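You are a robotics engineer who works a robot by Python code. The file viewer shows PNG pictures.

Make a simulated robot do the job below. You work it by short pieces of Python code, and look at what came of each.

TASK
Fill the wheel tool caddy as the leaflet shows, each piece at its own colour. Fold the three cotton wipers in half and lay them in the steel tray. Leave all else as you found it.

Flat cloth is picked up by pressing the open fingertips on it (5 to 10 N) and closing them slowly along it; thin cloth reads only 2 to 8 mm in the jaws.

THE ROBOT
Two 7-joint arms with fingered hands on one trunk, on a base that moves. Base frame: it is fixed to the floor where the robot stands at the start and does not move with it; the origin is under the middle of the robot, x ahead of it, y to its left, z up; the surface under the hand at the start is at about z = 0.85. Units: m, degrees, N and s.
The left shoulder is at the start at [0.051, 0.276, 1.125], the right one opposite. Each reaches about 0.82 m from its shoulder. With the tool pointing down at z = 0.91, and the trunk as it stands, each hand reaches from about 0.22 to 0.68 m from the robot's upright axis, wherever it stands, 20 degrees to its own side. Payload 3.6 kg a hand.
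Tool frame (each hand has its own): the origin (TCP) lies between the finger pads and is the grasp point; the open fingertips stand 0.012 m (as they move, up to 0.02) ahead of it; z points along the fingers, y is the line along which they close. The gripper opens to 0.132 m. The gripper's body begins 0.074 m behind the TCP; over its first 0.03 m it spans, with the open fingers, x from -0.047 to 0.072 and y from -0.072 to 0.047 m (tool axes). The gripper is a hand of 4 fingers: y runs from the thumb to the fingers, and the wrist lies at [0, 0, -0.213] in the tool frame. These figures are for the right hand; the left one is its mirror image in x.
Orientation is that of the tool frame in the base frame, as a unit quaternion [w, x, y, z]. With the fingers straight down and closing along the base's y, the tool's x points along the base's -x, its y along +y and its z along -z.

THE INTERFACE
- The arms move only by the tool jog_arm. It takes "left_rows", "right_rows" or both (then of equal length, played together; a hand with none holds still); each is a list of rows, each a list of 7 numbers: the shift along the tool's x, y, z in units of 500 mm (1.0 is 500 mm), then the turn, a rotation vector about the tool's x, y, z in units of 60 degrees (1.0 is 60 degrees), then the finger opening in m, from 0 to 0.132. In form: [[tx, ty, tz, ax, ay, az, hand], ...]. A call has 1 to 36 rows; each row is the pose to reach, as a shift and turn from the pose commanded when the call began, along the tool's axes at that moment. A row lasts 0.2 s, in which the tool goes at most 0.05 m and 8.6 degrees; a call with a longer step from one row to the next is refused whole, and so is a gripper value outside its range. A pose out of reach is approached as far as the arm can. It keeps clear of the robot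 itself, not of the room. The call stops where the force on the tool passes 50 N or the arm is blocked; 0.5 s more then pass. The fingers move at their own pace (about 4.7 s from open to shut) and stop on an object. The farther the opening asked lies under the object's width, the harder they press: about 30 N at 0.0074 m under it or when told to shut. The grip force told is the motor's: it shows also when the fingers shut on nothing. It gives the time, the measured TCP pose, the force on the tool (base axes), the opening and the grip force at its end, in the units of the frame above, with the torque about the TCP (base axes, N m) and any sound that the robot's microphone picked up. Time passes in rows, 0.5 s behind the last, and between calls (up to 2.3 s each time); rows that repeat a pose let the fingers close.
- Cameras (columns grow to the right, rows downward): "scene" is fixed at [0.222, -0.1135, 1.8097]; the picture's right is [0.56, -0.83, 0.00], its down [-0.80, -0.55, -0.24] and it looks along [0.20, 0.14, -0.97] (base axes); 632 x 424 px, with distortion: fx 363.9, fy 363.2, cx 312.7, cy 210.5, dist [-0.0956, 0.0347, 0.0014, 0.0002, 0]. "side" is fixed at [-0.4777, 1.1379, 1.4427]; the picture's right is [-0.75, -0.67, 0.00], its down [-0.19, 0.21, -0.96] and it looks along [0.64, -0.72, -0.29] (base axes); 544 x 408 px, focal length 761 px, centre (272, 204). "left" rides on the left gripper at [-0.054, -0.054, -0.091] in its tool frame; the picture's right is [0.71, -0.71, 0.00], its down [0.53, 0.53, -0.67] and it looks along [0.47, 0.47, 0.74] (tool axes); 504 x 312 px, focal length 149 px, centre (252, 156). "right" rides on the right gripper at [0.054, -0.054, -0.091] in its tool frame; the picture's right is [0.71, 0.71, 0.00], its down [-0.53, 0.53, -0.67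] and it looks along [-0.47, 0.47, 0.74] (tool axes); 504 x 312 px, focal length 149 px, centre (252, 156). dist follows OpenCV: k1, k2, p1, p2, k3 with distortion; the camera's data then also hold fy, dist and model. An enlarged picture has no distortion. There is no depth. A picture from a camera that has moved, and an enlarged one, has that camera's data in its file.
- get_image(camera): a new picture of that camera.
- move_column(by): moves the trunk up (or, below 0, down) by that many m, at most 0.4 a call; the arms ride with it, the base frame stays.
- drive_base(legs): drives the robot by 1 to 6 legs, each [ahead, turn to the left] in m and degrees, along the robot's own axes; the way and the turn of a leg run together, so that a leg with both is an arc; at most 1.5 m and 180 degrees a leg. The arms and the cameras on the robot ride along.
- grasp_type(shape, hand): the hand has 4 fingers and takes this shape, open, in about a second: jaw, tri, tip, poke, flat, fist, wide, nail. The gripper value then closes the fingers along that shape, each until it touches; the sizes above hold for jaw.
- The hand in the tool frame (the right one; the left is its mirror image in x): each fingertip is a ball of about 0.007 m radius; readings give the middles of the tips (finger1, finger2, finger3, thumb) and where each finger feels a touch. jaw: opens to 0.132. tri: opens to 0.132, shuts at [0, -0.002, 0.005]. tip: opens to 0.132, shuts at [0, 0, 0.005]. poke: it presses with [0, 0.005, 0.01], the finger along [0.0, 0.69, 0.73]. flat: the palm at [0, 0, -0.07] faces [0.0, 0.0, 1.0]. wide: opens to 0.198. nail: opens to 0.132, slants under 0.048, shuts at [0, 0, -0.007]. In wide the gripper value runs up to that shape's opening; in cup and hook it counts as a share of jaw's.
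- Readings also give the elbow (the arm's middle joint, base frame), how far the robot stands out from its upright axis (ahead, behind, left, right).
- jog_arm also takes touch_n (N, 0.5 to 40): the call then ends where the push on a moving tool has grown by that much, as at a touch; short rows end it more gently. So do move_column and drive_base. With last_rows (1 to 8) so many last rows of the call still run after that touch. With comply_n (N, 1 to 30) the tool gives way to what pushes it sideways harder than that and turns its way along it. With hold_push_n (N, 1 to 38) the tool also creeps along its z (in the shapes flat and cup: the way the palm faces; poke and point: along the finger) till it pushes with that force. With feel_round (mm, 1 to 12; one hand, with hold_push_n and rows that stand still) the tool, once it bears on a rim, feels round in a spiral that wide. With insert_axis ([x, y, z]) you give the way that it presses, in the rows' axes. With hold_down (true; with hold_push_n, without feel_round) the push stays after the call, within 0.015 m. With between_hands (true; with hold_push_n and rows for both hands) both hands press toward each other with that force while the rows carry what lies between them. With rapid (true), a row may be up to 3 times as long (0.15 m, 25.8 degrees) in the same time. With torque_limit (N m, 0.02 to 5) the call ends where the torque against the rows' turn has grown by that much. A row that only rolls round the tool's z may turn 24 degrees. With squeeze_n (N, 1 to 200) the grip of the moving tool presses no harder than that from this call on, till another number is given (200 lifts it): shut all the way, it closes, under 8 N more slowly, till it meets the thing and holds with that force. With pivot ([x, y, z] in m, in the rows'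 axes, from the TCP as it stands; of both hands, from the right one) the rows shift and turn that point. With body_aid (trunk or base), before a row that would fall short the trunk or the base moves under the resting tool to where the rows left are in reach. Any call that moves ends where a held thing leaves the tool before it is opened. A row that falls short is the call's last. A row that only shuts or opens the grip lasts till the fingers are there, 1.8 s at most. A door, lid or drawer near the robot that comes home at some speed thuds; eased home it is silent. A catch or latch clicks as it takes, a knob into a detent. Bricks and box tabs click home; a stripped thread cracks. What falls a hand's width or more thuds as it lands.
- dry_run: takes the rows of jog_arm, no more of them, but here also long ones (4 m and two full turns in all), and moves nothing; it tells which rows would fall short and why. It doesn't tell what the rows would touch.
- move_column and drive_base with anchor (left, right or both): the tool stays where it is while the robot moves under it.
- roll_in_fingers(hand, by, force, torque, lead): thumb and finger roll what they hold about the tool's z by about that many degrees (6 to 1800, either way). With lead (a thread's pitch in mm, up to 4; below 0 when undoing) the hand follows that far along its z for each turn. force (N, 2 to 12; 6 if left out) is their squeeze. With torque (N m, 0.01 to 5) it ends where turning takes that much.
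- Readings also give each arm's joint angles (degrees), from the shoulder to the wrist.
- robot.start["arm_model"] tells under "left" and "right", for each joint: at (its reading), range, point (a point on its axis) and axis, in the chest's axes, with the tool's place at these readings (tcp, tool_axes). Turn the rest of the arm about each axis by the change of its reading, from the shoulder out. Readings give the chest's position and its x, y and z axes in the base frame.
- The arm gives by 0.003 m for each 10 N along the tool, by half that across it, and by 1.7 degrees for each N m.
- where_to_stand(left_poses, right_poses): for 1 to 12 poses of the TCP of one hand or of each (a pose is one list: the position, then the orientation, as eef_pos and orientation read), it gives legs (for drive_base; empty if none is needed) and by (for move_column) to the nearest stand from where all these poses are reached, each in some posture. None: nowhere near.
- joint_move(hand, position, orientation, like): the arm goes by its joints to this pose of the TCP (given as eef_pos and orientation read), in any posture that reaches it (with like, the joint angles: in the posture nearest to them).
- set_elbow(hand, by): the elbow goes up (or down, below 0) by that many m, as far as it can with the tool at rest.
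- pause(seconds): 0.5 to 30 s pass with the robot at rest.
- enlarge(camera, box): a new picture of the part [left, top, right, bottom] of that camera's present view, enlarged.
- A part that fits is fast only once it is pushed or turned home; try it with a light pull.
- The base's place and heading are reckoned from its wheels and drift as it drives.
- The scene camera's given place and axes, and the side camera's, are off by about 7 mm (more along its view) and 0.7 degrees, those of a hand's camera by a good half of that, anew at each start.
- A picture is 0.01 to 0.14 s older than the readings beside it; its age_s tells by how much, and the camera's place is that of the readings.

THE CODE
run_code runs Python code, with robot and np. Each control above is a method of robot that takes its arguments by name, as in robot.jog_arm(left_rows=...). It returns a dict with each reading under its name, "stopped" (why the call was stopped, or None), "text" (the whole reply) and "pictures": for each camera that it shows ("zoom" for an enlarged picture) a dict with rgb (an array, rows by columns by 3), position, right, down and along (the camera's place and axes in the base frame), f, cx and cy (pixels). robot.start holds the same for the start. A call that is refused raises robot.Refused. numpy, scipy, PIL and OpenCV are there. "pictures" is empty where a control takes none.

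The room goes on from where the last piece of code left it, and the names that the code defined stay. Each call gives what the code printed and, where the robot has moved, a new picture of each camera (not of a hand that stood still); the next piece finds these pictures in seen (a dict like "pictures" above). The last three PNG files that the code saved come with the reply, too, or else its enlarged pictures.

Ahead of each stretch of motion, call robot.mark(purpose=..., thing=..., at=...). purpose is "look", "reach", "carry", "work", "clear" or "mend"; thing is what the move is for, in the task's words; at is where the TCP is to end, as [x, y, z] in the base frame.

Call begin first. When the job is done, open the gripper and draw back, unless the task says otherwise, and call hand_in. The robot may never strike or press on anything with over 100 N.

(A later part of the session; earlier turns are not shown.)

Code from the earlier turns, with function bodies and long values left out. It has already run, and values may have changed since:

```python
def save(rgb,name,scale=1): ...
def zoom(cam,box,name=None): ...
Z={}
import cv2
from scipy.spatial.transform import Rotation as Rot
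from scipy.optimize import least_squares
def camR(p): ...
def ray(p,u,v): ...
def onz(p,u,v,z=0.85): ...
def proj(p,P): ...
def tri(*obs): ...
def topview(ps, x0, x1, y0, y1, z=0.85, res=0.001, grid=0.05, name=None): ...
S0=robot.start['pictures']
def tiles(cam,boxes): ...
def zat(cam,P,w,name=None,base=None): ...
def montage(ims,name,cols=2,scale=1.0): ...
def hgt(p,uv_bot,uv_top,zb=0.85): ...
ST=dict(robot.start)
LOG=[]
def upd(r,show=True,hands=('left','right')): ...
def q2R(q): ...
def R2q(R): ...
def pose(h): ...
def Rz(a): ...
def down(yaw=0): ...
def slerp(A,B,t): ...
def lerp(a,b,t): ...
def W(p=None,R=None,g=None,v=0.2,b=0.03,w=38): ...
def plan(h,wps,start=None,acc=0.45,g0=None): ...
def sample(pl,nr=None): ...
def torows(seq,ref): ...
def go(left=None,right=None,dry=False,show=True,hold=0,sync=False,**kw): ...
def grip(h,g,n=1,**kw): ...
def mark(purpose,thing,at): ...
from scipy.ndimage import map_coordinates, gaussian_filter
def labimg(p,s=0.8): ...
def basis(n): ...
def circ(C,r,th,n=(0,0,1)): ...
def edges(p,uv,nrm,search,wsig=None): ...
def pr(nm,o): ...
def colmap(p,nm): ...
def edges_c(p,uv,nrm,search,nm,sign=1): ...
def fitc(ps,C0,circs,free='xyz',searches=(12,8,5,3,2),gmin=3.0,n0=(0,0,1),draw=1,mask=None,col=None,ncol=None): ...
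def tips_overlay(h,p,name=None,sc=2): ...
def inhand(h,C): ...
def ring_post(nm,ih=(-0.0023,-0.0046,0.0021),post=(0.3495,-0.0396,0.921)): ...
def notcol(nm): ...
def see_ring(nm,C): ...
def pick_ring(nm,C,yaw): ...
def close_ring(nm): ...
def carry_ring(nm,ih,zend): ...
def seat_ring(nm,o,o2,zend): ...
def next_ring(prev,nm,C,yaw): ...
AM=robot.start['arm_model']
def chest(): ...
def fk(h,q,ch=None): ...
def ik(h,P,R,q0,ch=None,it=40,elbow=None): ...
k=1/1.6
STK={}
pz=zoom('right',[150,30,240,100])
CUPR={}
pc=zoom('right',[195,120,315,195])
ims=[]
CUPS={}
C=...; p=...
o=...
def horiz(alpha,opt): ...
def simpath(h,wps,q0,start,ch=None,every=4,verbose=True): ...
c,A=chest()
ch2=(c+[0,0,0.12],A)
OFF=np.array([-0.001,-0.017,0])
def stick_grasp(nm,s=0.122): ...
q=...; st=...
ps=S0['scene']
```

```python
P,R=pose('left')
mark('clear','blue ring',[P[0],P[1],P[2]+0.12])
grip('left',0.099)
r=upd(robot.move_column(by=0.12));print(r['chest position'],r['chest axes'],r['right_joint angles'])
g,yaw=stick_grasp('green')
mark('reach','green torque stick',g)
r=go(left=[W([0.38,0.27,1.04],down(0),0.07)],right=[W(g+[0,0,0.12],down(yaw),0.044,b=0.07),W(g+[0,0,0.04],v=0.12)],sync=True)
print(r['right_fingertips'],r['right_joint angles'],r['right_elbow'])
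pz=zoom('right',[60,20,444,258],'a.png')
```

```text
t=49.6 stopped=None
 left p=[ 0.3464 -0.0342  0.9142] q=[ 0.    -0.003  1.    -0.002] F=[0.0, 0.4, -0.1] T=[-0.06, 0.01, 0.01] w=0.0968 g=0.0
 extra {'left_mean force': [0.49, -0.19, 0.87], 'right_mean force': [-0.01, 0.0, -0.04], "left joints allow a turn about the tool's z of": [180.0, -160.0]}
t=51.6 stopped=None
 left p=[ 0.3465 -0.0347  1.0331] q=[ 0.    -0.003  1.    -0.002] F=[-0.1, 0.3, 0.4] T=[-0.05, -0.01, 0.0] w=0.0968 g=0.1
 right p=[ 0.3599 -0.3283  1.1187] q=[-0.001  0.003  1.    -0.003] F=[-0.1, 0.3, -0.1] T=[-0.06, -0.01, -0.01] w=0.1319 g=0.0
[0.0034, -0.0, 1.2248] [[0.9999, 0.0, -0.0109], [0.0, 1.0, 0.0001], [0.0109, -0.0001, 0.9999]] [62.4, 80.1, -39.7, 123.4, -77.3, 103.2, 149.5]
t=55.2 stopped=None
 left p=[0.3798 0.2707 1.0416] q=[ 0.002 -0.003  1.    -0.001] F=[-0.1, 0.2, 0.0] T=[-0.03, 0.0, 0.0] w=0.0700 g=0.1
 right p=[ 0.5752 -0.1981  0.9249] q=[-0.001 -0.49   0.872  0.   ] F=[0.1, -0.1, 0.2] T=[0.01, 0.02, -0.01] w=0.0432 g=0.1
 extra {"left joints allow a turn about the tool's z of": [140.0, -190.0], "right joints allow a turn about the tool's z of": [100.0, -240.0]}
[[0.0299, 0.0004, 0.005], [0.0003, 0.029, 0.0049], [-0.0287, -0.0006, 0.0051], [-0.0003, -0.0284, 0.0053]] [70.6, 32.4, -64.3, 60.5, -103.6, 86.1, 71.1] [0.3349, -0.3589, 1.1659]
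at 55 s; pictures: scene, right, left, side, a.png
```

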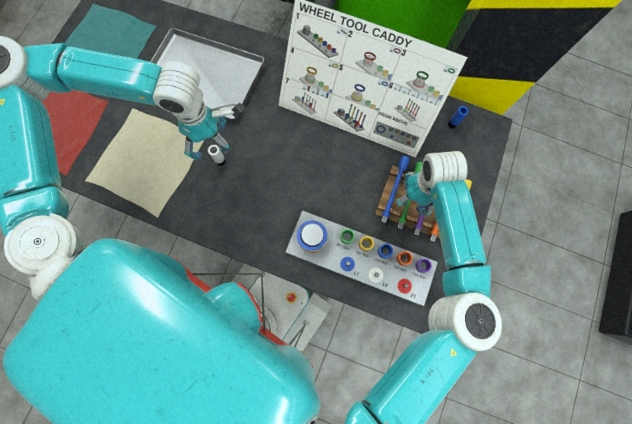

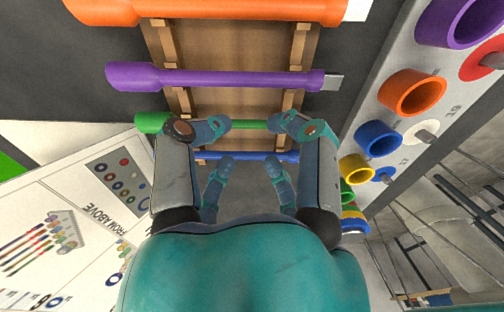

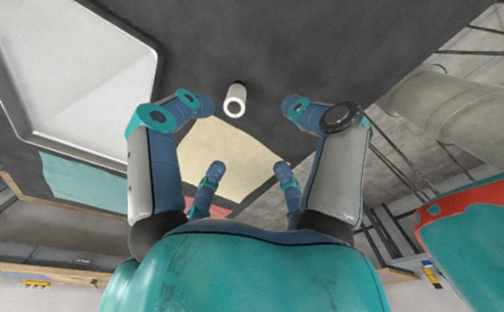

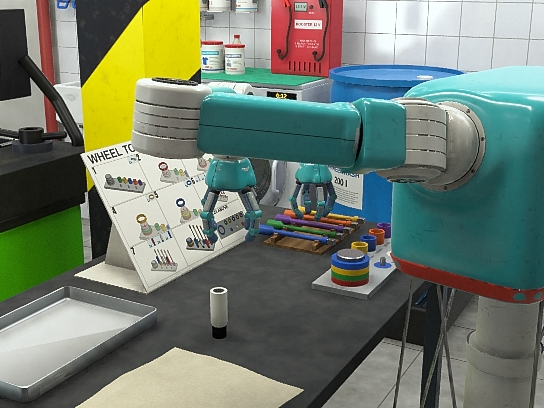

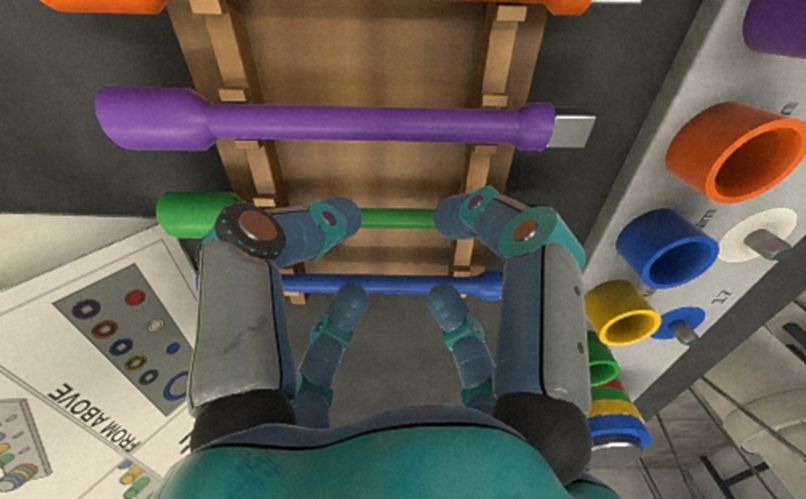

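```python
def fitcyl(ps,A0,d0,segs,free='uv',searches=(10,6,4,3,2),col=None,ends=(),mask=None,gmin=3,draw=1,ncol=None):
    # axis from A0 along d0; segs (s0,s1,r); ends (s,r,sign): rim circles; free: u v (across), s (along), a b (tilt), r (first seg radius)
    if isinstance(ps,dict): ps=[ps]
    d0=np.array(d0,float);d0/=np.linalg.norm(d0)
    if abs(d0[2])<0.7: u0=np.cross([0,0,1],d0);u0/=np.linalg.norm(u0);v0=np.cross(d0,u0)
    else: u0,v0,_=basis(d0)
    x=np.zeros(6);idx=[i for i,c in enumerate('uvsabr') if c in free];A0=np.array(A0,float)
    def ax(x):
        d=d0+x[3]*u0+x[4]*v0;d/=np.linalg.norm(d);return A0+x[0]*u0+x[1]*v0+x[2]*d0,d
    def pts(x,p,it):
        A,d=ax(x)
        if it[0]=='s':
            _,k,ss,sg=it;r=segs[k][2]+(x[5] if k==0 else 0);c=p['position']-A;c=c-d*(c@d);D=np.linalg.norm(c);c/=D;w=np.cross(d,c)
            return A+ss[:,None]*d+r*(r/D*c+sg*np.sqrt(1-(r/D)**2)*w),A+ss[:,None]*d
        _,k,th,sg=it;s,r,_=ends[k];c=p['position']-A;c=c-d*(c@d);c/=np.linalg.norm(c);w=np.cross(d,c)
        return A+s*d+r*(np.cos(th)[:,None]*c+np.sin(th)[:,None]*w),np.tile(A+s*d,(len(th),1))
    for si,s in enumerate(searches):
        obs=[];usecol=col is not None and si<(len(searches)-2 if ncol is None else ncol)
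        for p in ps:
            its=[('s',k,np.arange(sg_[0],sg_[1],0.001),sg) for k,sg_ in enumerate(segs) for sg in(1,-1)]
            A,d=ax(x)
            for k,(se,r,sg) in enumerate(ends):
                vis=sg*np.dot(p['position']-A-se*d,d)>0
                its.append(('e',k,np.radians(np.arange(-65,66,4.)+(180 if vis else 0)),sg))
            for it in its:
                Pp,Pc=pts(x,p,it);uv=proj(p,Pp);tg=np.gradient(uv,axis=0);tg/=np.linalg.norm(tg,axis=1)[:,None];nr=np.stack([tg[:,1],-tg[:,0]],-1)
                out=(uv-proj(p,Pc)) if it[0]=='s' else (proj(p,Pp+0.001*it[3]*d)-uv)
                nr*=np.sign(np.einsum('ij,ij->i',nr,out))[:,None]
                e,g=edges_c(p,uv,nr,s,col) if usecol else edges(p,uv,nr,s);ok=g>gmin
                if col is not None:
                    ins=e-4*nr;ok&=map_coordinates(colmap(p,col),[ins[:,1],ins[:,0]],order=1,mode='nearest')>(20 if col!='blue' else 42)
                if mask is not None: ok&=mask(p,e)
                if ok.any(): obs.append((p,(it[0],it[1],it[2][ok],it[3]),e[ok],nr[ok]))
        def res(y):
            xx=x.copy();xx[idx]=y
            return np.concatenate([np.einsum('ij,ij->i',proj(p,pts(xx,p,it)[0])-e,nr) for p,it,e,nr in obs])
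        x[idx]=least_squares(res,x[idx],loss='cauchy',f_scale=max(0.5,s/4),x_scale=0.001).x
    rr=res(x[idx]);A,d=ax(x)
    if draw:
        for p,it,e,nr in obs:
            if '_ov' not in p: p['_ov']=np.ascontiguousarray(p['rgb']).astype(np.uint8).copy()
            for u,v in proj(p,pts(x,p,it)[0]): cv2.circle(p['_ov'],(int(round(u)),int(round(v))),0,(0,255,255) if col in('red','purple','orange') else (255,0,255),-1)
    return dict(C=A,n=d,dr=x[5],inl=int((abs(rr)<1).sum()),N=len(rr),med=float(np.median(abs(rr))))
# shaft radii from the scene picture
RS={};SS={}
p=Z['sticks']
for nm,(a,b) in STK.items():
    d=(a-b)*[1,1,0];b=b.copy();b[2]=0.876
    o=fitcyl(p,b,d,[(0.065,0.14,0.0057),(0.003,0.03,0.012)],'usar',col=nm,ends=[(0,0.012,-1)],searches=(6,4,3,2));pr(nm,o);RS[nm]=0.0057+o['dr'];SS[nm]=o
for nm in('purple','green','blue'):
    pz=zoom('right',[90,50,360,200]) if nm=='purple' else pz
    o=fitcyl(pz,SS[nm]['C']+OFF,SS[nm]['n'],[(0.055,0.165,RS[nm]),(0.003,0.03,0.012)],'uvsa' if nm=='purple' else 'us',col=nm,ends=[(0,0.012,-1)],searches=(15,10,6,4,3,2));pr('R '+nm,o);print('   off',o['C']-SS[nm]['C'])
save(pz['_ov'],'a.png',2)
pt=zoom('right',[180,95,324,185]);tips_overlay('right',pt,'b.png')
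ps=zat('scene',[0.575,-0.18,0.92],90,None,S0['scene']);pd=zat('side',[0.575,-0.18,0.92],90,None,S0['side'])
montage([tips_overlay('right',ps),tips_overlay('right',pd)],'c.png',2,1.5)
```

```text
blue [ 0.6817 -0.1097  0.876 ] dr 0.0002 n [-0.9746 -0.224   0.    ] 239 / 239 0.07
green [ 0.6913 -0.1538  0.876 ] dr -0.0006 n [-0.9743 -0.2251  0.    ] 238 / 239 0.12
purple [ 0.7018 -0.1983  0.876 ] dr 0.0006 n [-0.9746 -0.224   0.    ] 239 / 239 0.07
orange [ 0.7119 -0.2425  0.876 ] dr 0.0003 n [-0.9747 -0.2236  0.    ] 239 / 239 0.10
yellow [ 0.7216 -0.2864  0.876 ] dr -0.0002 n [-0.9745 -0.2243  0.    ] 239 / 239 0.09
R purple [ 0.6989 -0.2091  0.8709] dr 0.0000 n [-0.9759 -0.2184  0.    ] 293 / 309 0.27
   off [-0.0029 -0.0108 -0.0051]
R green [ 0.6849 -0.1684  0.876 ] dr 0.0000 n [-0.9743 -0.2251  0.    ] 123 / 146 0.31
   off [-0.0064 -0.0146  0.    ]
Traceback (most recent call last):
  File "code29", line 53, in <module>
    o=fitcyl(pz,SS[nm]['C']+OFF,SS[nm]['n'],[(0.055,0.165,RS[nm]),(0.003,0.03,0.012)],'uvsa' if nm=='purple' else 'us',col=nm,ends=[(0,0.012,-1)],searches=(15,10,6,4,3,2));pr('R '+nm,o);print('   off',o['C']-SS[nm]['C'])
  File "code29", line 38, in fitcyl
    x[idx]=least_squares(res,x[idx],loss='cauchy',f_scale=max(0.5,s/4),x_scale=0.001).x
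           ~~~~~~~~~~~~~^^^^^^^^^^^^^^^^^^^^^^^^^^^^^^^^^^^^^^^^^^^^^^^^^^^^^^^^^^^^^
  File "code29", line 37, in res
    return np.concatenate([np.einsum('ij,ij->i',proj(p,pts(xx,p,it)[0])-e,nr) for p,it,e,nr in obs])
           ~~~~~~~~~~~~~~^^^^^^^^^^^^^^^^^^^^^^^^^^^^^^^^^^^^^^^^^^^^^^^^^^^^^^^^^^^^^^^^^^^^^^^^^^^
ValueError: need at least one array to concatenate
at 55 s; pictures: 143_zoom.png
```

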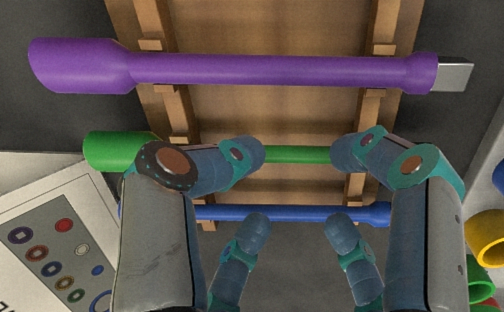

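```python
pz=zoom('right',[90,0,370,175])
for z in (0.872,0.876,0.880):
    out=[]
    for nm,rng in(('orange',(0.06,0.15)),('purple',(0.06,0.15)),('green',(0.105,0.14)),('blue',(0.085,0.15))):
        A=SS[nm]['C']+[-0.004,-0.013,0];A[2]=z
        o=fitcyl(pz,A,SS[nm]['n'],[(*rng,RS[nm])],'ur',col=nm if nm!='blue' else None,searches=(10,6,4,3,2),draw=z==0.876)
        out.append((nm,round(float(np.dot(o['C']-SS[nm]['C'],[-0.224,0.9746,0])),4),round(o['dr'],5),o['inl'],o['N']))
    print(z,out)
save(pz['_ov'],'a.png',2)
pt=zoom('right',[180,95,324,185]);tips_overlay('right',pt,'b.png')
ps=zat('scene',[0.575,-0.18,0.92],90,None,S0['scene']);pd=zat('side',[0.575,-0.18,0.92],90,None,S0['side'])
montage([tips_overlay('right',ps),tips_overlay('right',pd)],'c.png',2,1.5)
```

```text
Traceback (most recent call last):
  File "code30", line 7, in <module>
    o=fitcyl(pz,A,SS[nm]['n'],[(*rng,RS[nm])],'ur',col=nm if nm!='blue' else None,searches=(10,6,4,3,2),draw=z==0.876)
  File "code29", line 38, in fitcyl
    x[idx]=least_squares(res,x[idx],loss='cauchy',f_scale=max(0.5,s/4),x_scale=0.001).x
           ~~~~~~~~~~~~~^^^^^^^^^^^^^^^^^^^^^^^^^^^^^^^^^^^^^^^^^^^^^^^^^^^^^^^^^^^^^
  File "code29", line 37, in res
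    return np.concatenate([np.einsum('ij,ij->i',proj(p,pts(xx,p,it)[0])-e,nr) for p,it,e,nr in obs])
           ~~~~~~~~~~~~~~^^^^^^^^^^^^^^^^^^^^^^^^^^^^^^^^^^^^^^^^^^^^^^^^^^^^^^^^^^^^^^^^^^^^^^^^^^^
ValueError: need at least one array to concatenate
at 55 s; pictures: 144_zoom.png
```

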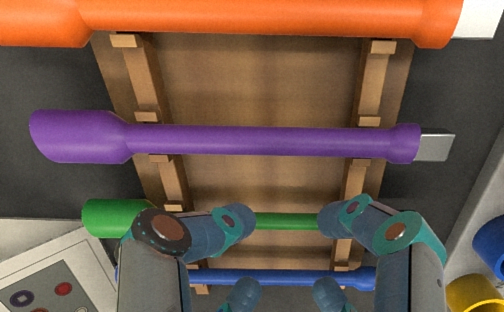

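```python
pz=zoom('right',[170,55,334,170])
for z in (0.872,0.876,0.880):
    out=[]
    for nm,rng in(('purple',(0.07,0.15)),('green',(0.108,0.138)),('blue',(0.085,0.15))):
        A=SS[nm]['C']+[-0.004,-0.013,0];A[2]=z
        try:
            o=fitcyl(pz,A,SS[nm]['n'],[(*rng,RS[nm])],'ur',col=nm if nm!='blue' else None,searches=(14,10,6,4,3,2),draw=z==0.876)
            out.append((nm,round(float(np.dot(o['C']-SS[nm]['C'],[-0.224,0.9746,0])),4),round(float(o['dr']),5),o['inl'],o['N']))
        except Exception as e: out.append((nm,'fail'))
    print(z,out)
save(pz['_ov'],'a.png',2)
pt=zoom('right',[180,95,324,185]);tips_overlay('right',pt,'b.png')
ps=zat('scene',[0.575,-0.18,0.92],90,None,S0['scene']);pd=zat('side',[0.575,-0.18,0.92],90,None,S0['side'])
montage([tips_overlay('right',ps),tips_overlay('right',pd)],'c.png',2,1.5)
```

```text
0.872 [('purple', -0.0095, -0.0, 148, 160), ('green', -0.0104, 1e-05, 51, 51), ('blue', -0.0103, -6e-05, 103, 105)]
0.876 [('purple', -0.0105, -0.00018, 146, 160), ('green', -0.0127, -0.00014, 49, 49), ('blue', -0.0138, -0.00022, 100, 104)]
0.88 [('purple', -0.0116, -0.00035, 145, 160), ('green', -0.015, -0.00028, 49, 49), ('blue', -0.0174, -0.00039, 99, 104)]
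at 55 s; pictures: a.png, b.png, c.png
```

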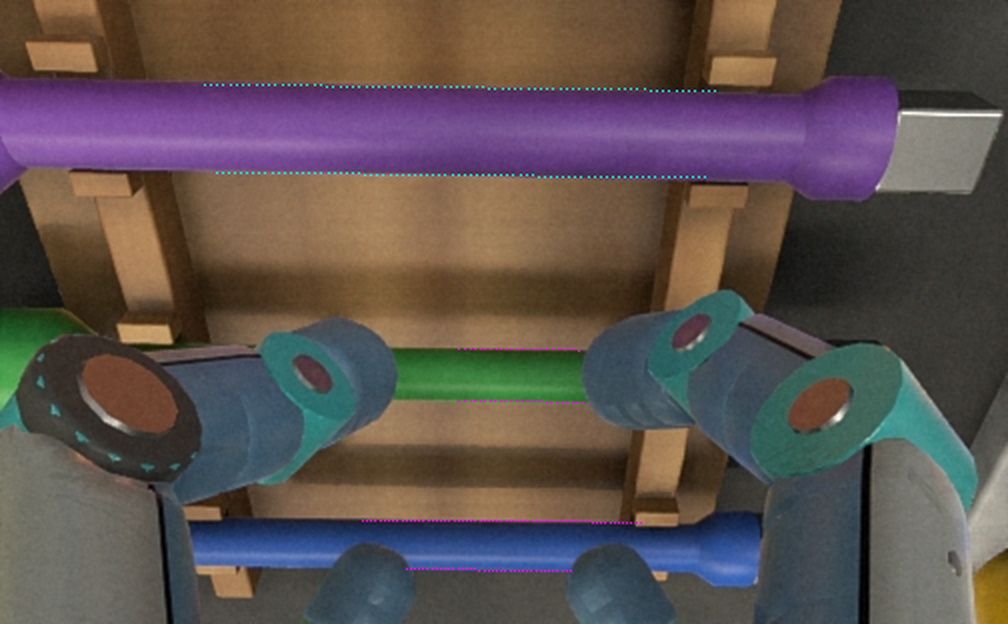

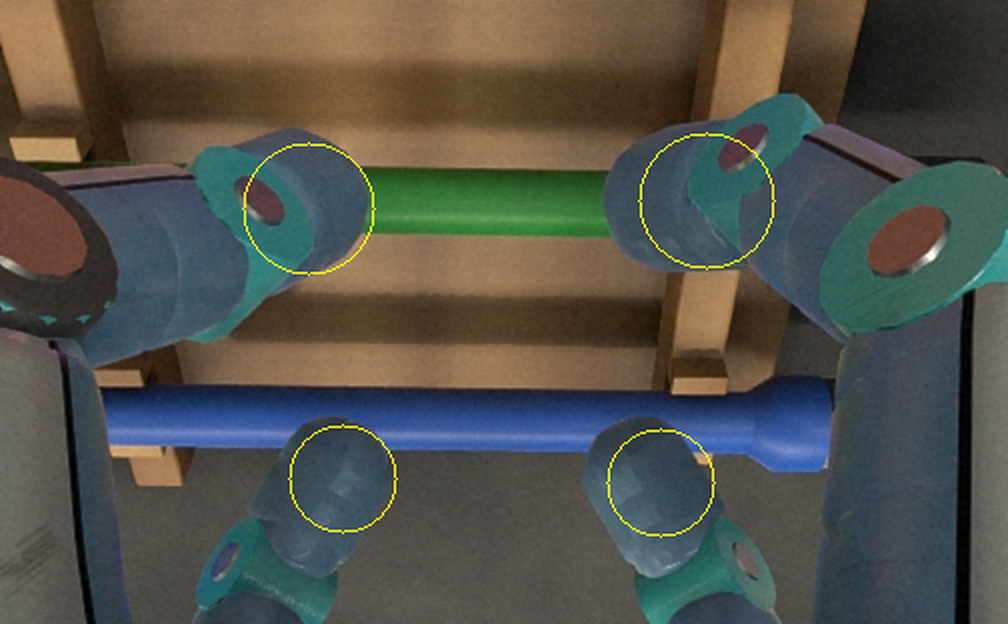

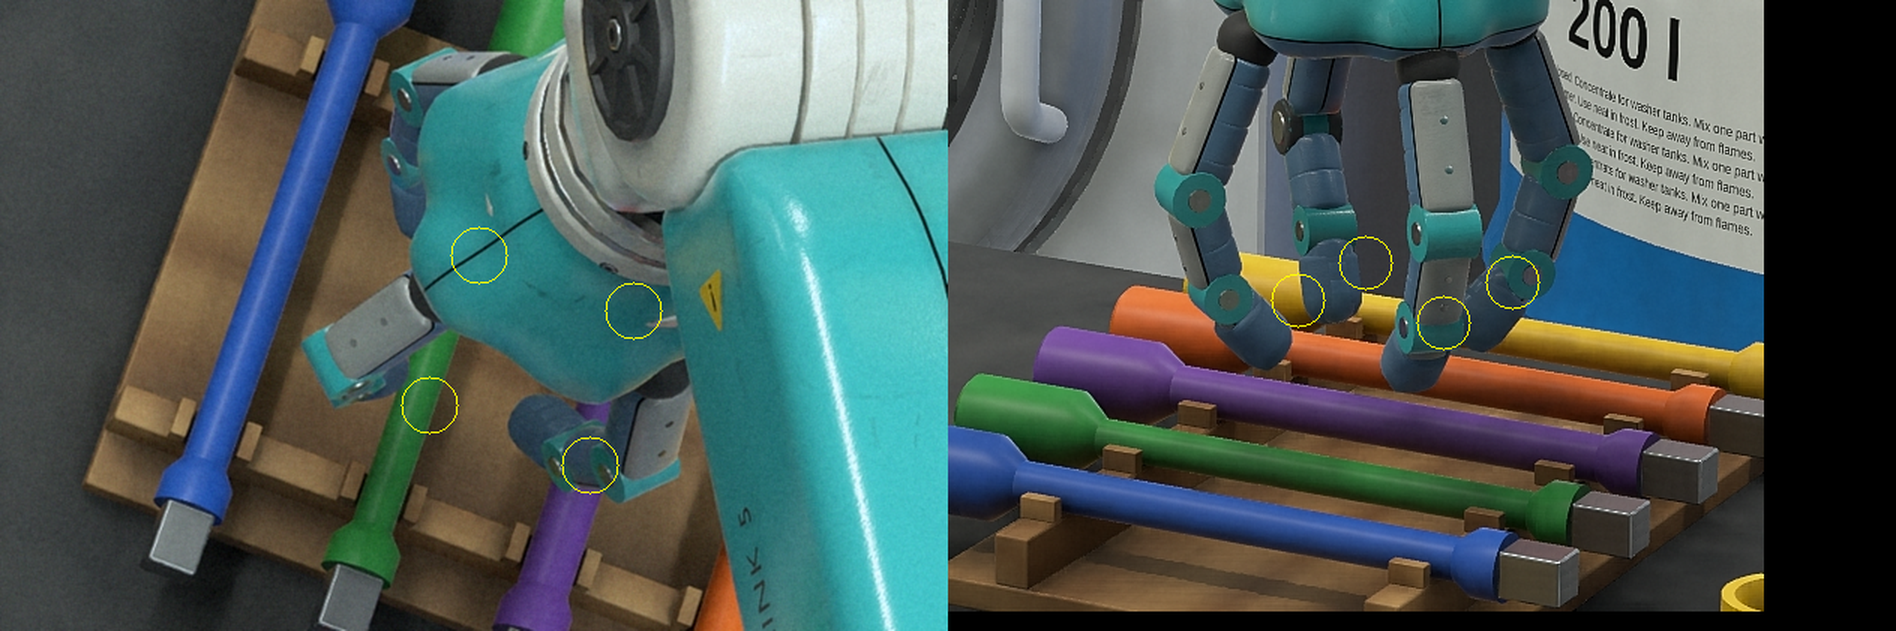

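```python
DN=np.array([0.9745,0.2243,0]);DL=np.array([-0.2243,0.9745,0]);YAW=np.degrees(np.arctan2(DN[1],DN[0]))+45
def stick_grasp(nm,s=0.118,lat=-0.0135,z=0.881):
    g=SS[nm]['C']-DN*(s+0.005)+DL*lat;g=g.copy();g[2]=z;return g
g=stick_grasp('green');print(g,YAW)
r=go(right=[W(g+[0,0,0.025],down(YAW),v=0.06,b=0.01),W(g,v=0.05)])
pt=zoom('right',[180,95,324,185]);tips_overlay('right',pt,'b.png')
pd=zat('side',[0.575,-0.18,0.89],90,'c.png',S0['side'])
```

```text
[ 0.5745 -0.1946  0.881 ] 57.96197794762749
t=56.5 stopped=None
 right p=[ 0.5744 -0.1943  0.8806] q=[ 0.003 -0.486  0.874  0.   ] F=[0.1, 0.1, 0.2] T=[-0.03, 0.01, 0.0] w=0.0432 g=0.2
 extra {"right joints allow a turn about the tool's z of": [100.0, -240.0]}
at 57 s; pictures: scene, right, side, b.png, c.png
```

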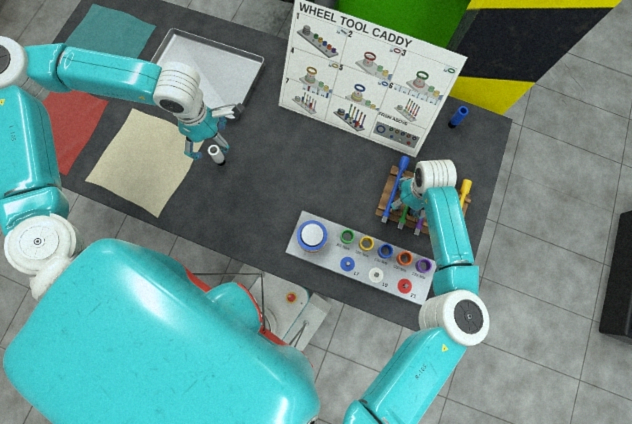

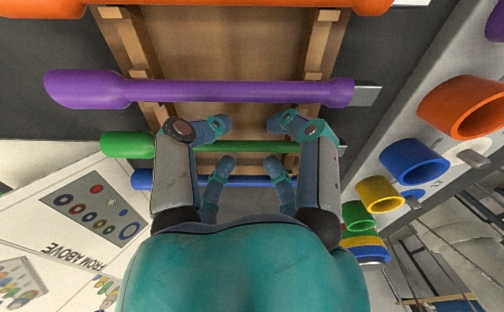

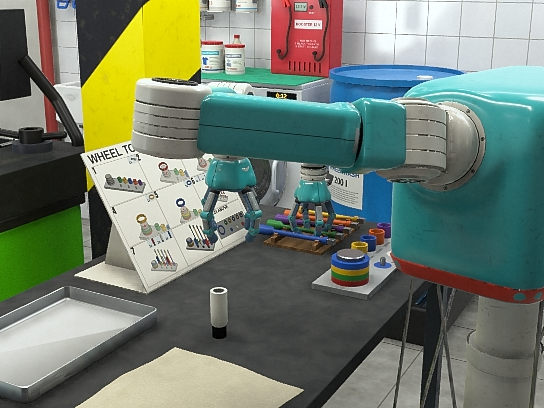

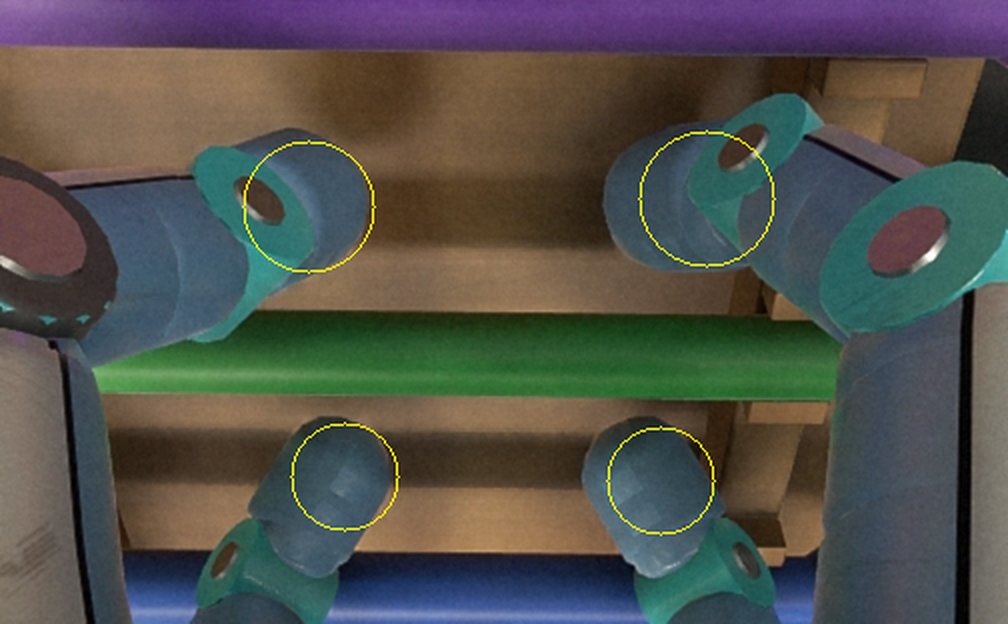

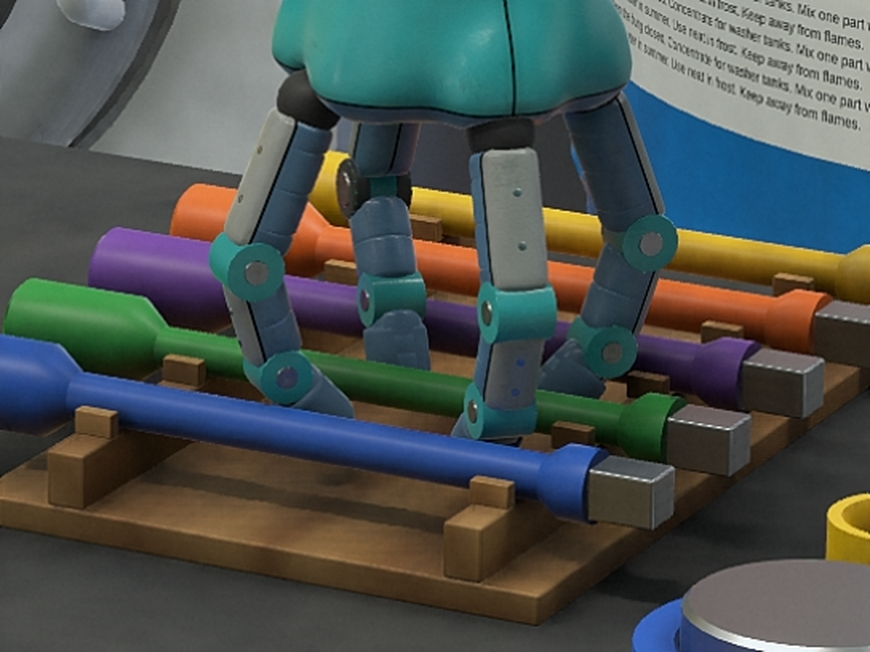

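```python
r=grip('right',0.0,1,squeeze_n=35)
print(r['right_fingertips'])
pt=zoom('right',[90,60,414,260],'a.png')
pd=zat('side',[0.575,-0.18,0.89],90,'c.png',S0['side'])
```

```text
t=58.6 stopped=None
 right p=[ 0.5745 -0.1948  0.8801] q=[ 0.003 -0.486  0.874  0.   ] F=[0.0, -0.3, 0.1] T=[0.02, 0.02, 0.0] w=0.0095 g=0.0
 extra {'left_mean force': [-0.29, 0.04, 0.05], 'right_mean force': [0.21, -0.09, 0.11], 'right_touch': [None, None, [-0.0059, 0.0005, -0.0001], [-0.0042, -0.011, -0.0027]], "right joints allow a turn about the tool's z of": [100.0, -240.0]}
[[0.0076, 0.0, 0.0042], [0.0003, 0.0092, 0.0052], [-0.008, 0.0002, 0.0051], [0.0003, -0.0108, 0.0044]]
at 59 s; pictures: scene, right, side, a.png, c.png
```

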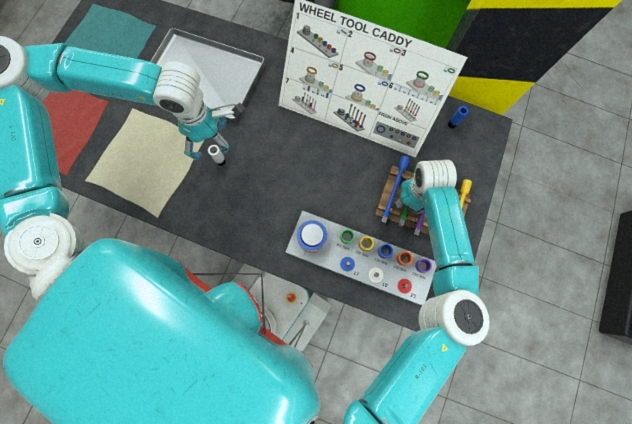

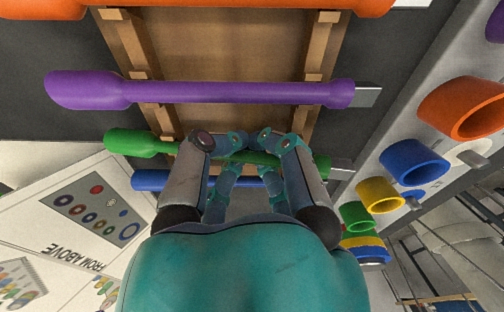

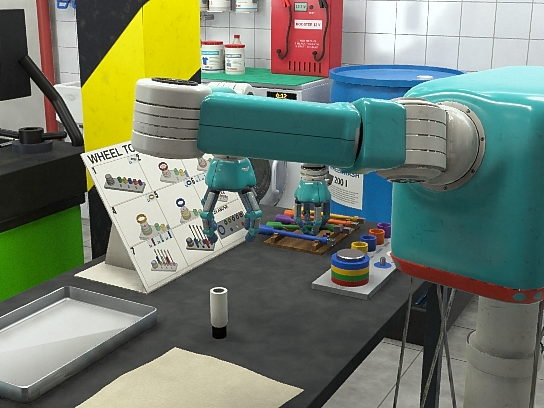

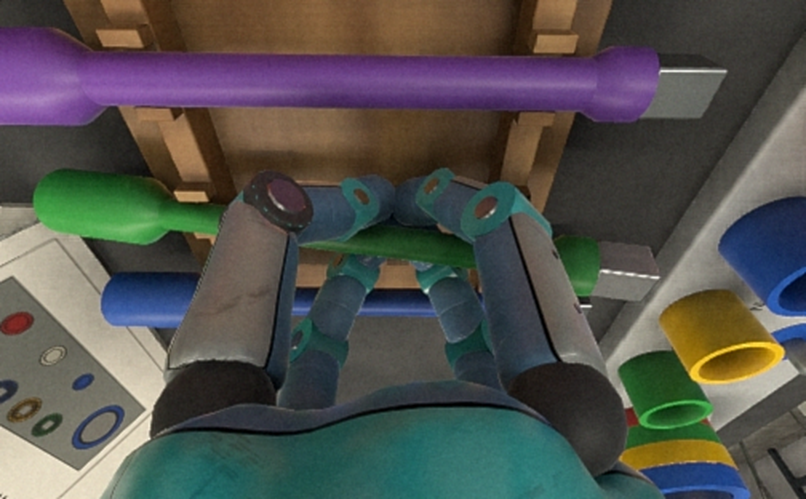

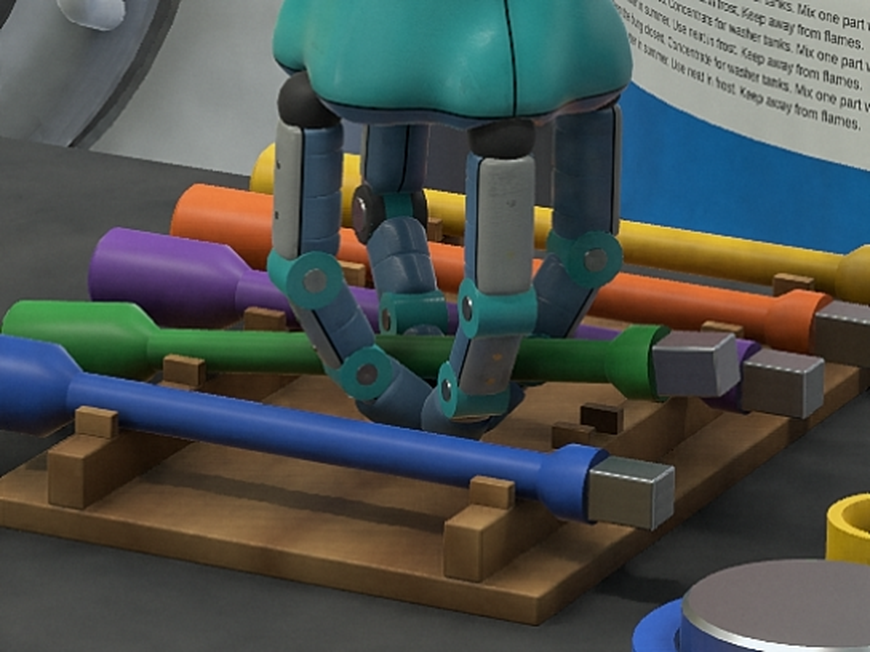

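```python
pa=zoom('right',[90,105,210,180]);pb=zoom('right',[190,115,370,200])
P,R=pose('right')
A=np.array([0.686,-0.166,0.862]);d=-DN+[0,0,0.15]
o=fitcyl([pa,pb],A,d,[(0.05,0.16,RS['green']),(0.003,0.03,0.012)],'uvsab',col='green',ends=[(0,0.012,-1)],searches=(30,20,14,10,6,4,3,2));pr('green',o)
At=R.inv().apply(o['C']-P);dt=R.inv().apply(o['n']);print(At,dt)
for t in ([-0.0059,0.0005,-0.0001],[-0.0042,-0.011,-0.0027]):
    v=np.array(t)-At;s=v@dt;print(s,v-s*dt,np.linalg.norm(v-s*dt))
montage([pa['_ov'],pb['_ov']],'a.png',2,1.7)
print(LOG[-1]['text'])
```

```text
green [ 0.693  -0.1612  0.8599] dr 0.0000 n [-0.9538 -0.2329  0.1898] 173 / 181 0.32
[-0.091  -0.0829  0.0209] [ 0.7001  0.6867 -0.1954]
0.12096356404347823 [0.0004 0.0003 0.0026] 0.0026633019175715243
0.11476439668201238 [ 0.0064 -0.0069 -0.0012] 0.009518550248983312
t: 58.6
left_eef_pos: [0.3798, 0.2707, 1.0415]
left_orientation: [0.002, -0.003, 1.0, -0.001]
left_contact_force: [-0.5, 0.1, -0.1]
left_mean force: [-0.29, 0.04, 0.05]
left_wrist_torque: [-0.01, -0.05, 0.0]
left_width: 0.07
left_grasp_force: 0.2
left_shape: jaw
left_fingertips: [[-0.0419, 0.0003, 0.0052], [-0.0005, 0.0411, 0.0046], [0.0413, -0.0008, 0.0049], [-0.0004, -0.0418, 0.0054]]
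left_joint angles: [77.7, 73.7, -71.4, 123.4, -84.8, 84.5, -23.7]
left_elbow: [0.2348, 0.5221, 1.2798]
right_eef_pos: [0.5745, -0.1948, 0.8801]
right_orientation: [0.003, -0.486, 0.874, 0.0]
right_contact_force: [0.0, -0.3, 0.1]
right_mean force: [0.21, -0.09, 0.11]
right_wrist_torque: [0.02, 0.02, 0.0]
right_width: 0.0095
right_grasp_force: 0.0
right_shape: jaw
right_fingertips: [[0.0076, 0.0, 0.0042], [0.0003, 0.0092, 0.0052], [-0.008, 0.0002, 0.0051], [0.0003, -0.0108, 0.0044]]
right_touch: [-, -, [-0.0059, 0.0005, -0.0001], [-0.0042, -0.011, -0.0027]]
right_joint angles: [67.7, 29.5, -65.9, 56.4, -105.6, 81.2, 70.1]
right_elbow: [0.332, -0.3491, 1.145]
right joints allow a turn about the tool's z of: [100.0, -240.0]
trunk travel left (down, up): [-0.501, 0.174]
robot x, y, heading: [-0.0032, -0.001, 0.1]
stands out: [0.62, 0.25, 0.59, 0.42]
chest position: [0.0033, 0.0001, 1.2247]
chest axes: [[0.9999, 0.0, -0.0108], [0.0, 1.0, 0.0], [0.0108, 0.0, 0.9999]]
at 59 s; pictures: a.png
```

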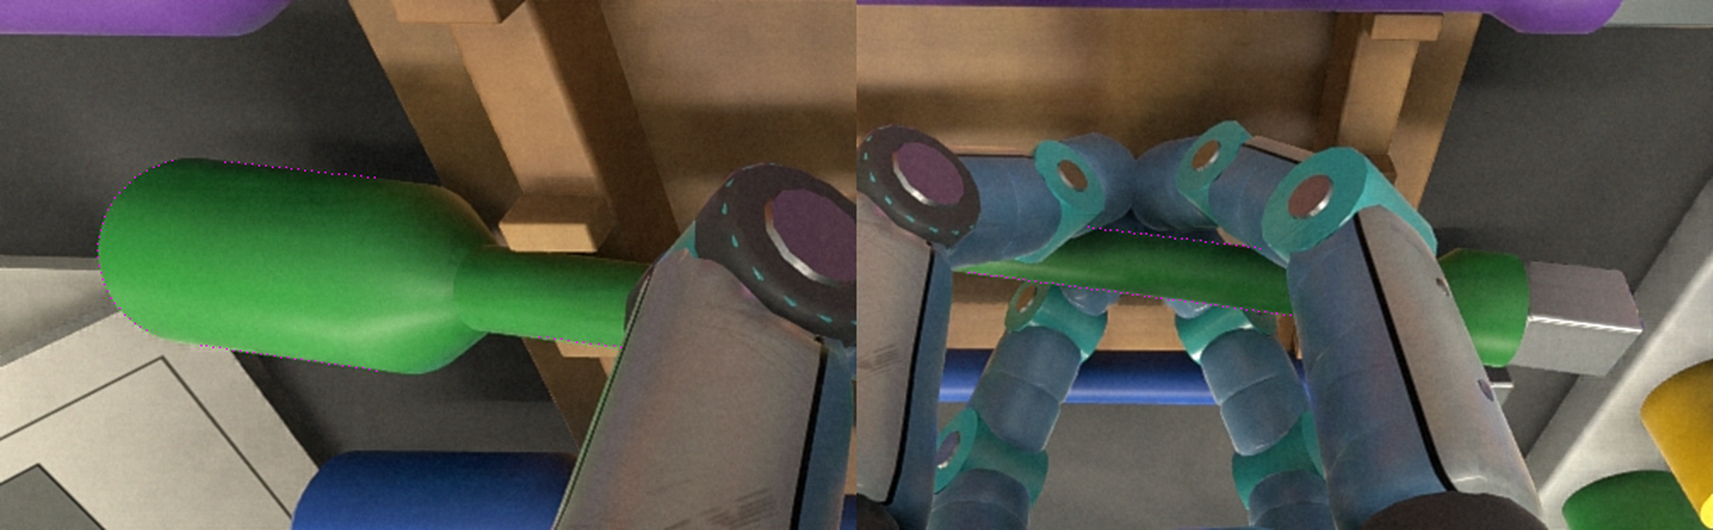

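```python
g=stick_grasp('green',s=0.108,z=0.8845)
mark('mend','green torque stick',g)
grip('right',0.04)
r=go(right=[W(g,down(YAW),v=0.04)])
pt=zoom('right',[90,60,414,260],'a.png')
pd=zat('side',[0.575,-0.18,0.89],90,'c.png',S0['side'])
```

```text
t=59.6 stopped=None
 right p=[ 0.5746 -0.1948  0.8806] q=[ 0.004 -0.486  0.874  0.   ] F=[0.1, -0.2, 0.0] T=[0.01, 0.01, 0.0] w=0.0398 g=0.0
 extra {'left_mean force': [-0.29, 0.07, 0.06], 'right_mean force': [0.12, -0.05, -0.16], "right joints allow a turn about the tool's z of": [100.0, -240.0]}
t=60.4 stopped=None
 right p=[ 0.5843 -0.1921  0.8842] q=[-0.001 -0.482  0.876  0.   ] F=[-0.1, -0.3, 0.2] T=[0.03, -0.03, 0.0] w=0.0394 g=0.0
 extra {"right joints allow a turn about the tool's z of": [110.0, -240.0]}
at 60 s; pictures: scene, right, side, a.png, c.png
```

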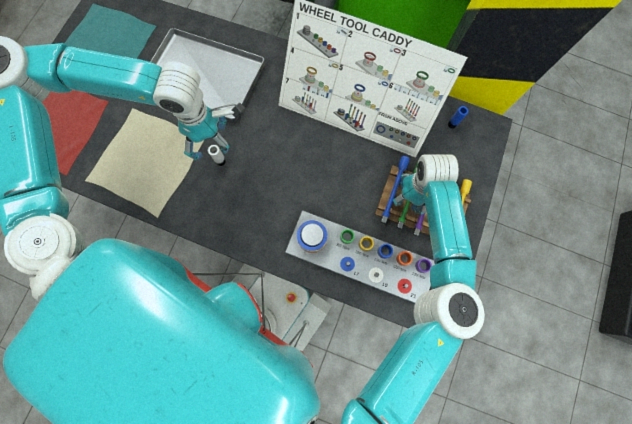

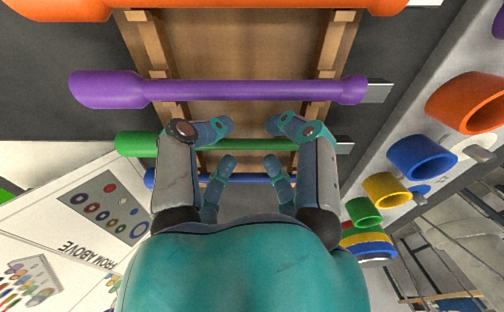

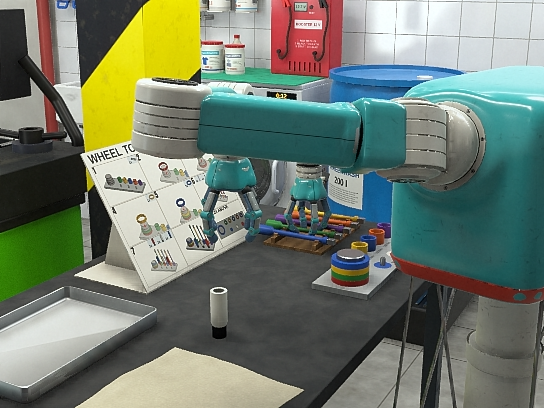

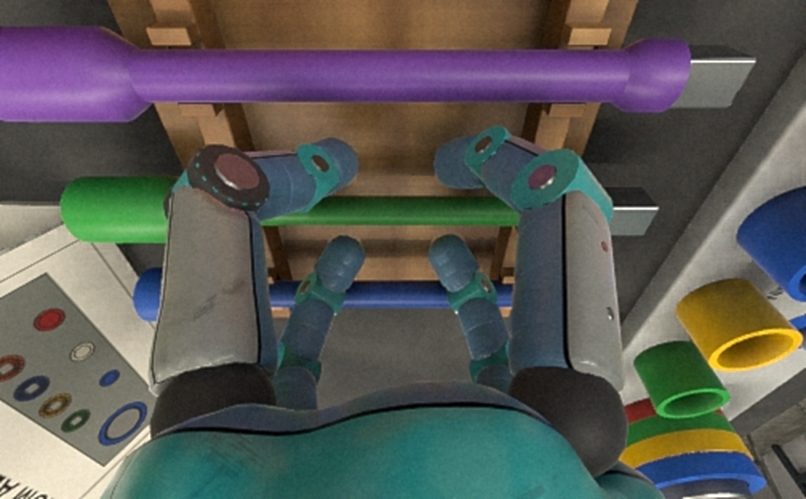

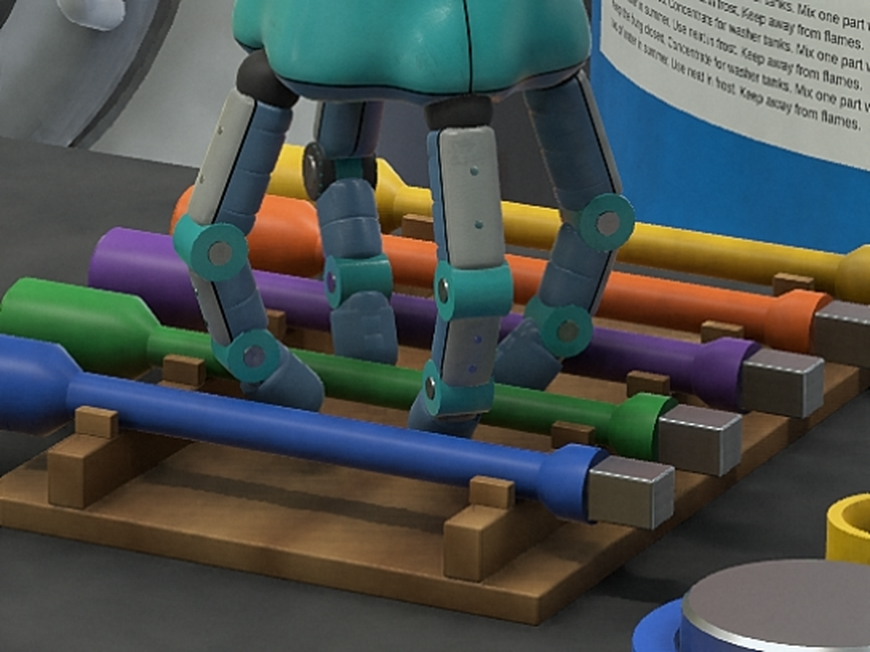

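```python
r=grip('right',0.008,1,squeeze_n=25)
print(r['right_fingertips'])
pt=zoom('right',[90,60,414,260],'a.png')
pd=zat('side',[0.575,-0.18,0.89],90,'c.png',S0['side'])
```

```text
t=61.5 stopped=None
 right p=[ 0.5845 -0.1924  0.8835] q=[-0.001 -0.482  0.876  0.   ] F=[0.1, -0.1, 0.1] T=[-0.05, -0.01, -0.02] w=0.0200 g=17.7
 extra {'left_mean force': [-0.33, -0.03, 0.01], 'right_mean force': [-0.01, -0.36, 0.12], 'right_touch': [[0.0096, 0.003, 0.0029], [0.0036, 0.0097, 0.0035], [-0.0098, -0.0024, 0.0026], [-0.0027, -0.0105, 0.0032]], "right joints allow a turn about the tool's z of": [110.0, -240.0]}
[[0.012, -0.0006, 0.0028], [-0.0004, 0.0127, 0.0037], [-0.0117, 0.0005, 0.0027], [0.0004, -0.0132, 0.0031]]
at 62 s; pictures: scene, right, side, a.png, c.png
```

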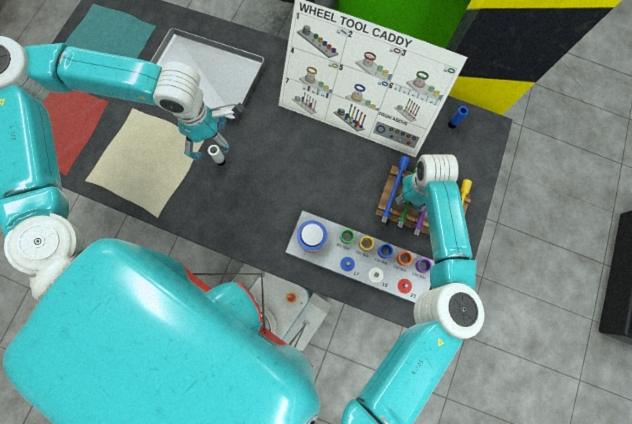

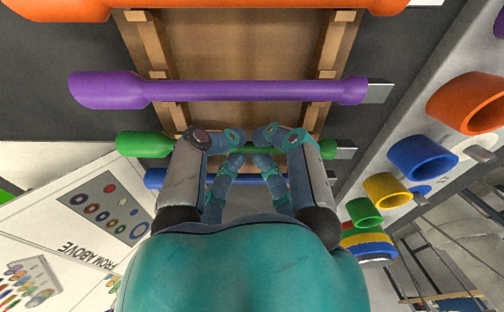

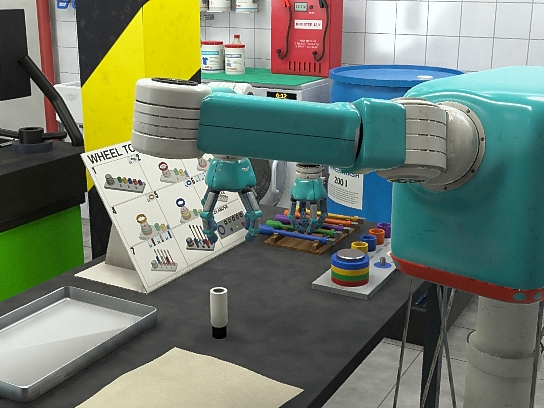

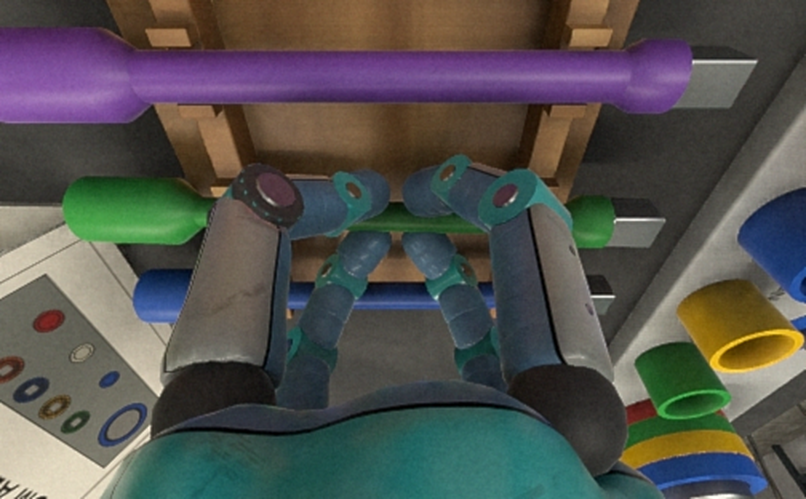

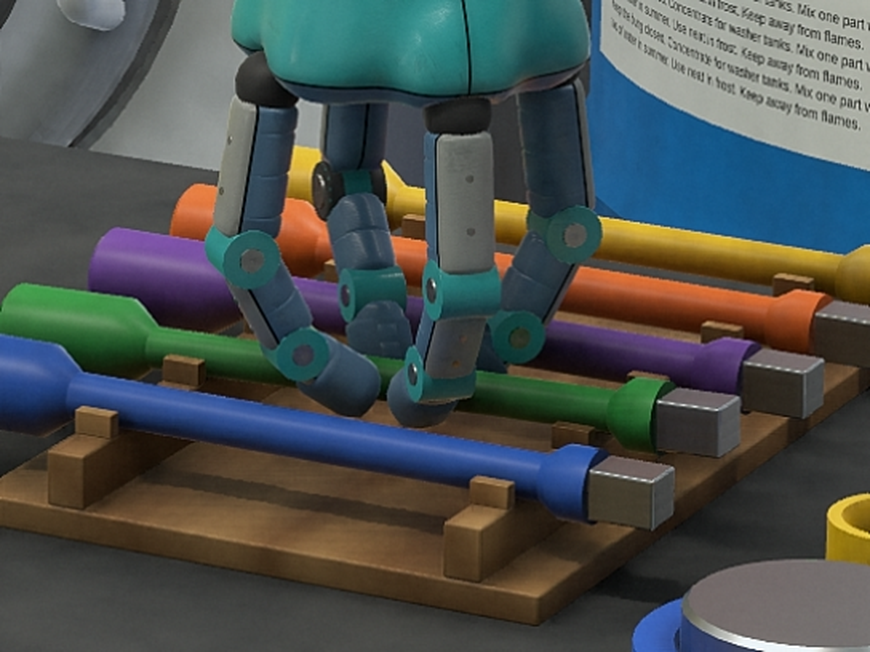

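```python
cp=CUPS['green']+[-0.001,-0.0146,0]
mark('carry','green torque stick',[cp[0],cp[1],0.975])
P,R=pose('right')
r=go(right=[W(P+[0,0,0.07],v=0.08)],hold=2)
print(r['right_fingertips'])
pt=zoom('right',[90,60,414,260],'a.png')
pd=zat('side',[0.575,-0.18,0.94],110,'c.png',S0['side'])
```

```text
t=63.0 stopped=None
 right p=[ 0.5842 -0.1916  0.9547] q=[-0.002 -0.483  0.876  0.001] F=[0.2, -0.1, -2.2] T=[-0.01, 0.09, -0.01] w=0.0202 g=25.0
 extra {'left_mean force': [-0.34, -0.03, 0.0], 'right_mean force': [-0.07, -0.26, -1.98], 'right_touch': [[0.0091, 0.0013, 0.0032], [0.0019, 0.009, 0.0027], [-0.0093, -0.0018, 0.0081], [-0.0017, -0.0088, 0.0039]], "right joints allow a turn about the tool's z of": [100.0, -240.0]}
[[0.012, -0.0006, 0.0028], [-0.0002, 0.0121, 0.0027], [-0.0109, -0.0004, 0.0033], [-0.0002, -0.0113, 0.0019]]
at 63 s; pictures: scene, right, side, a.png, c.png
```

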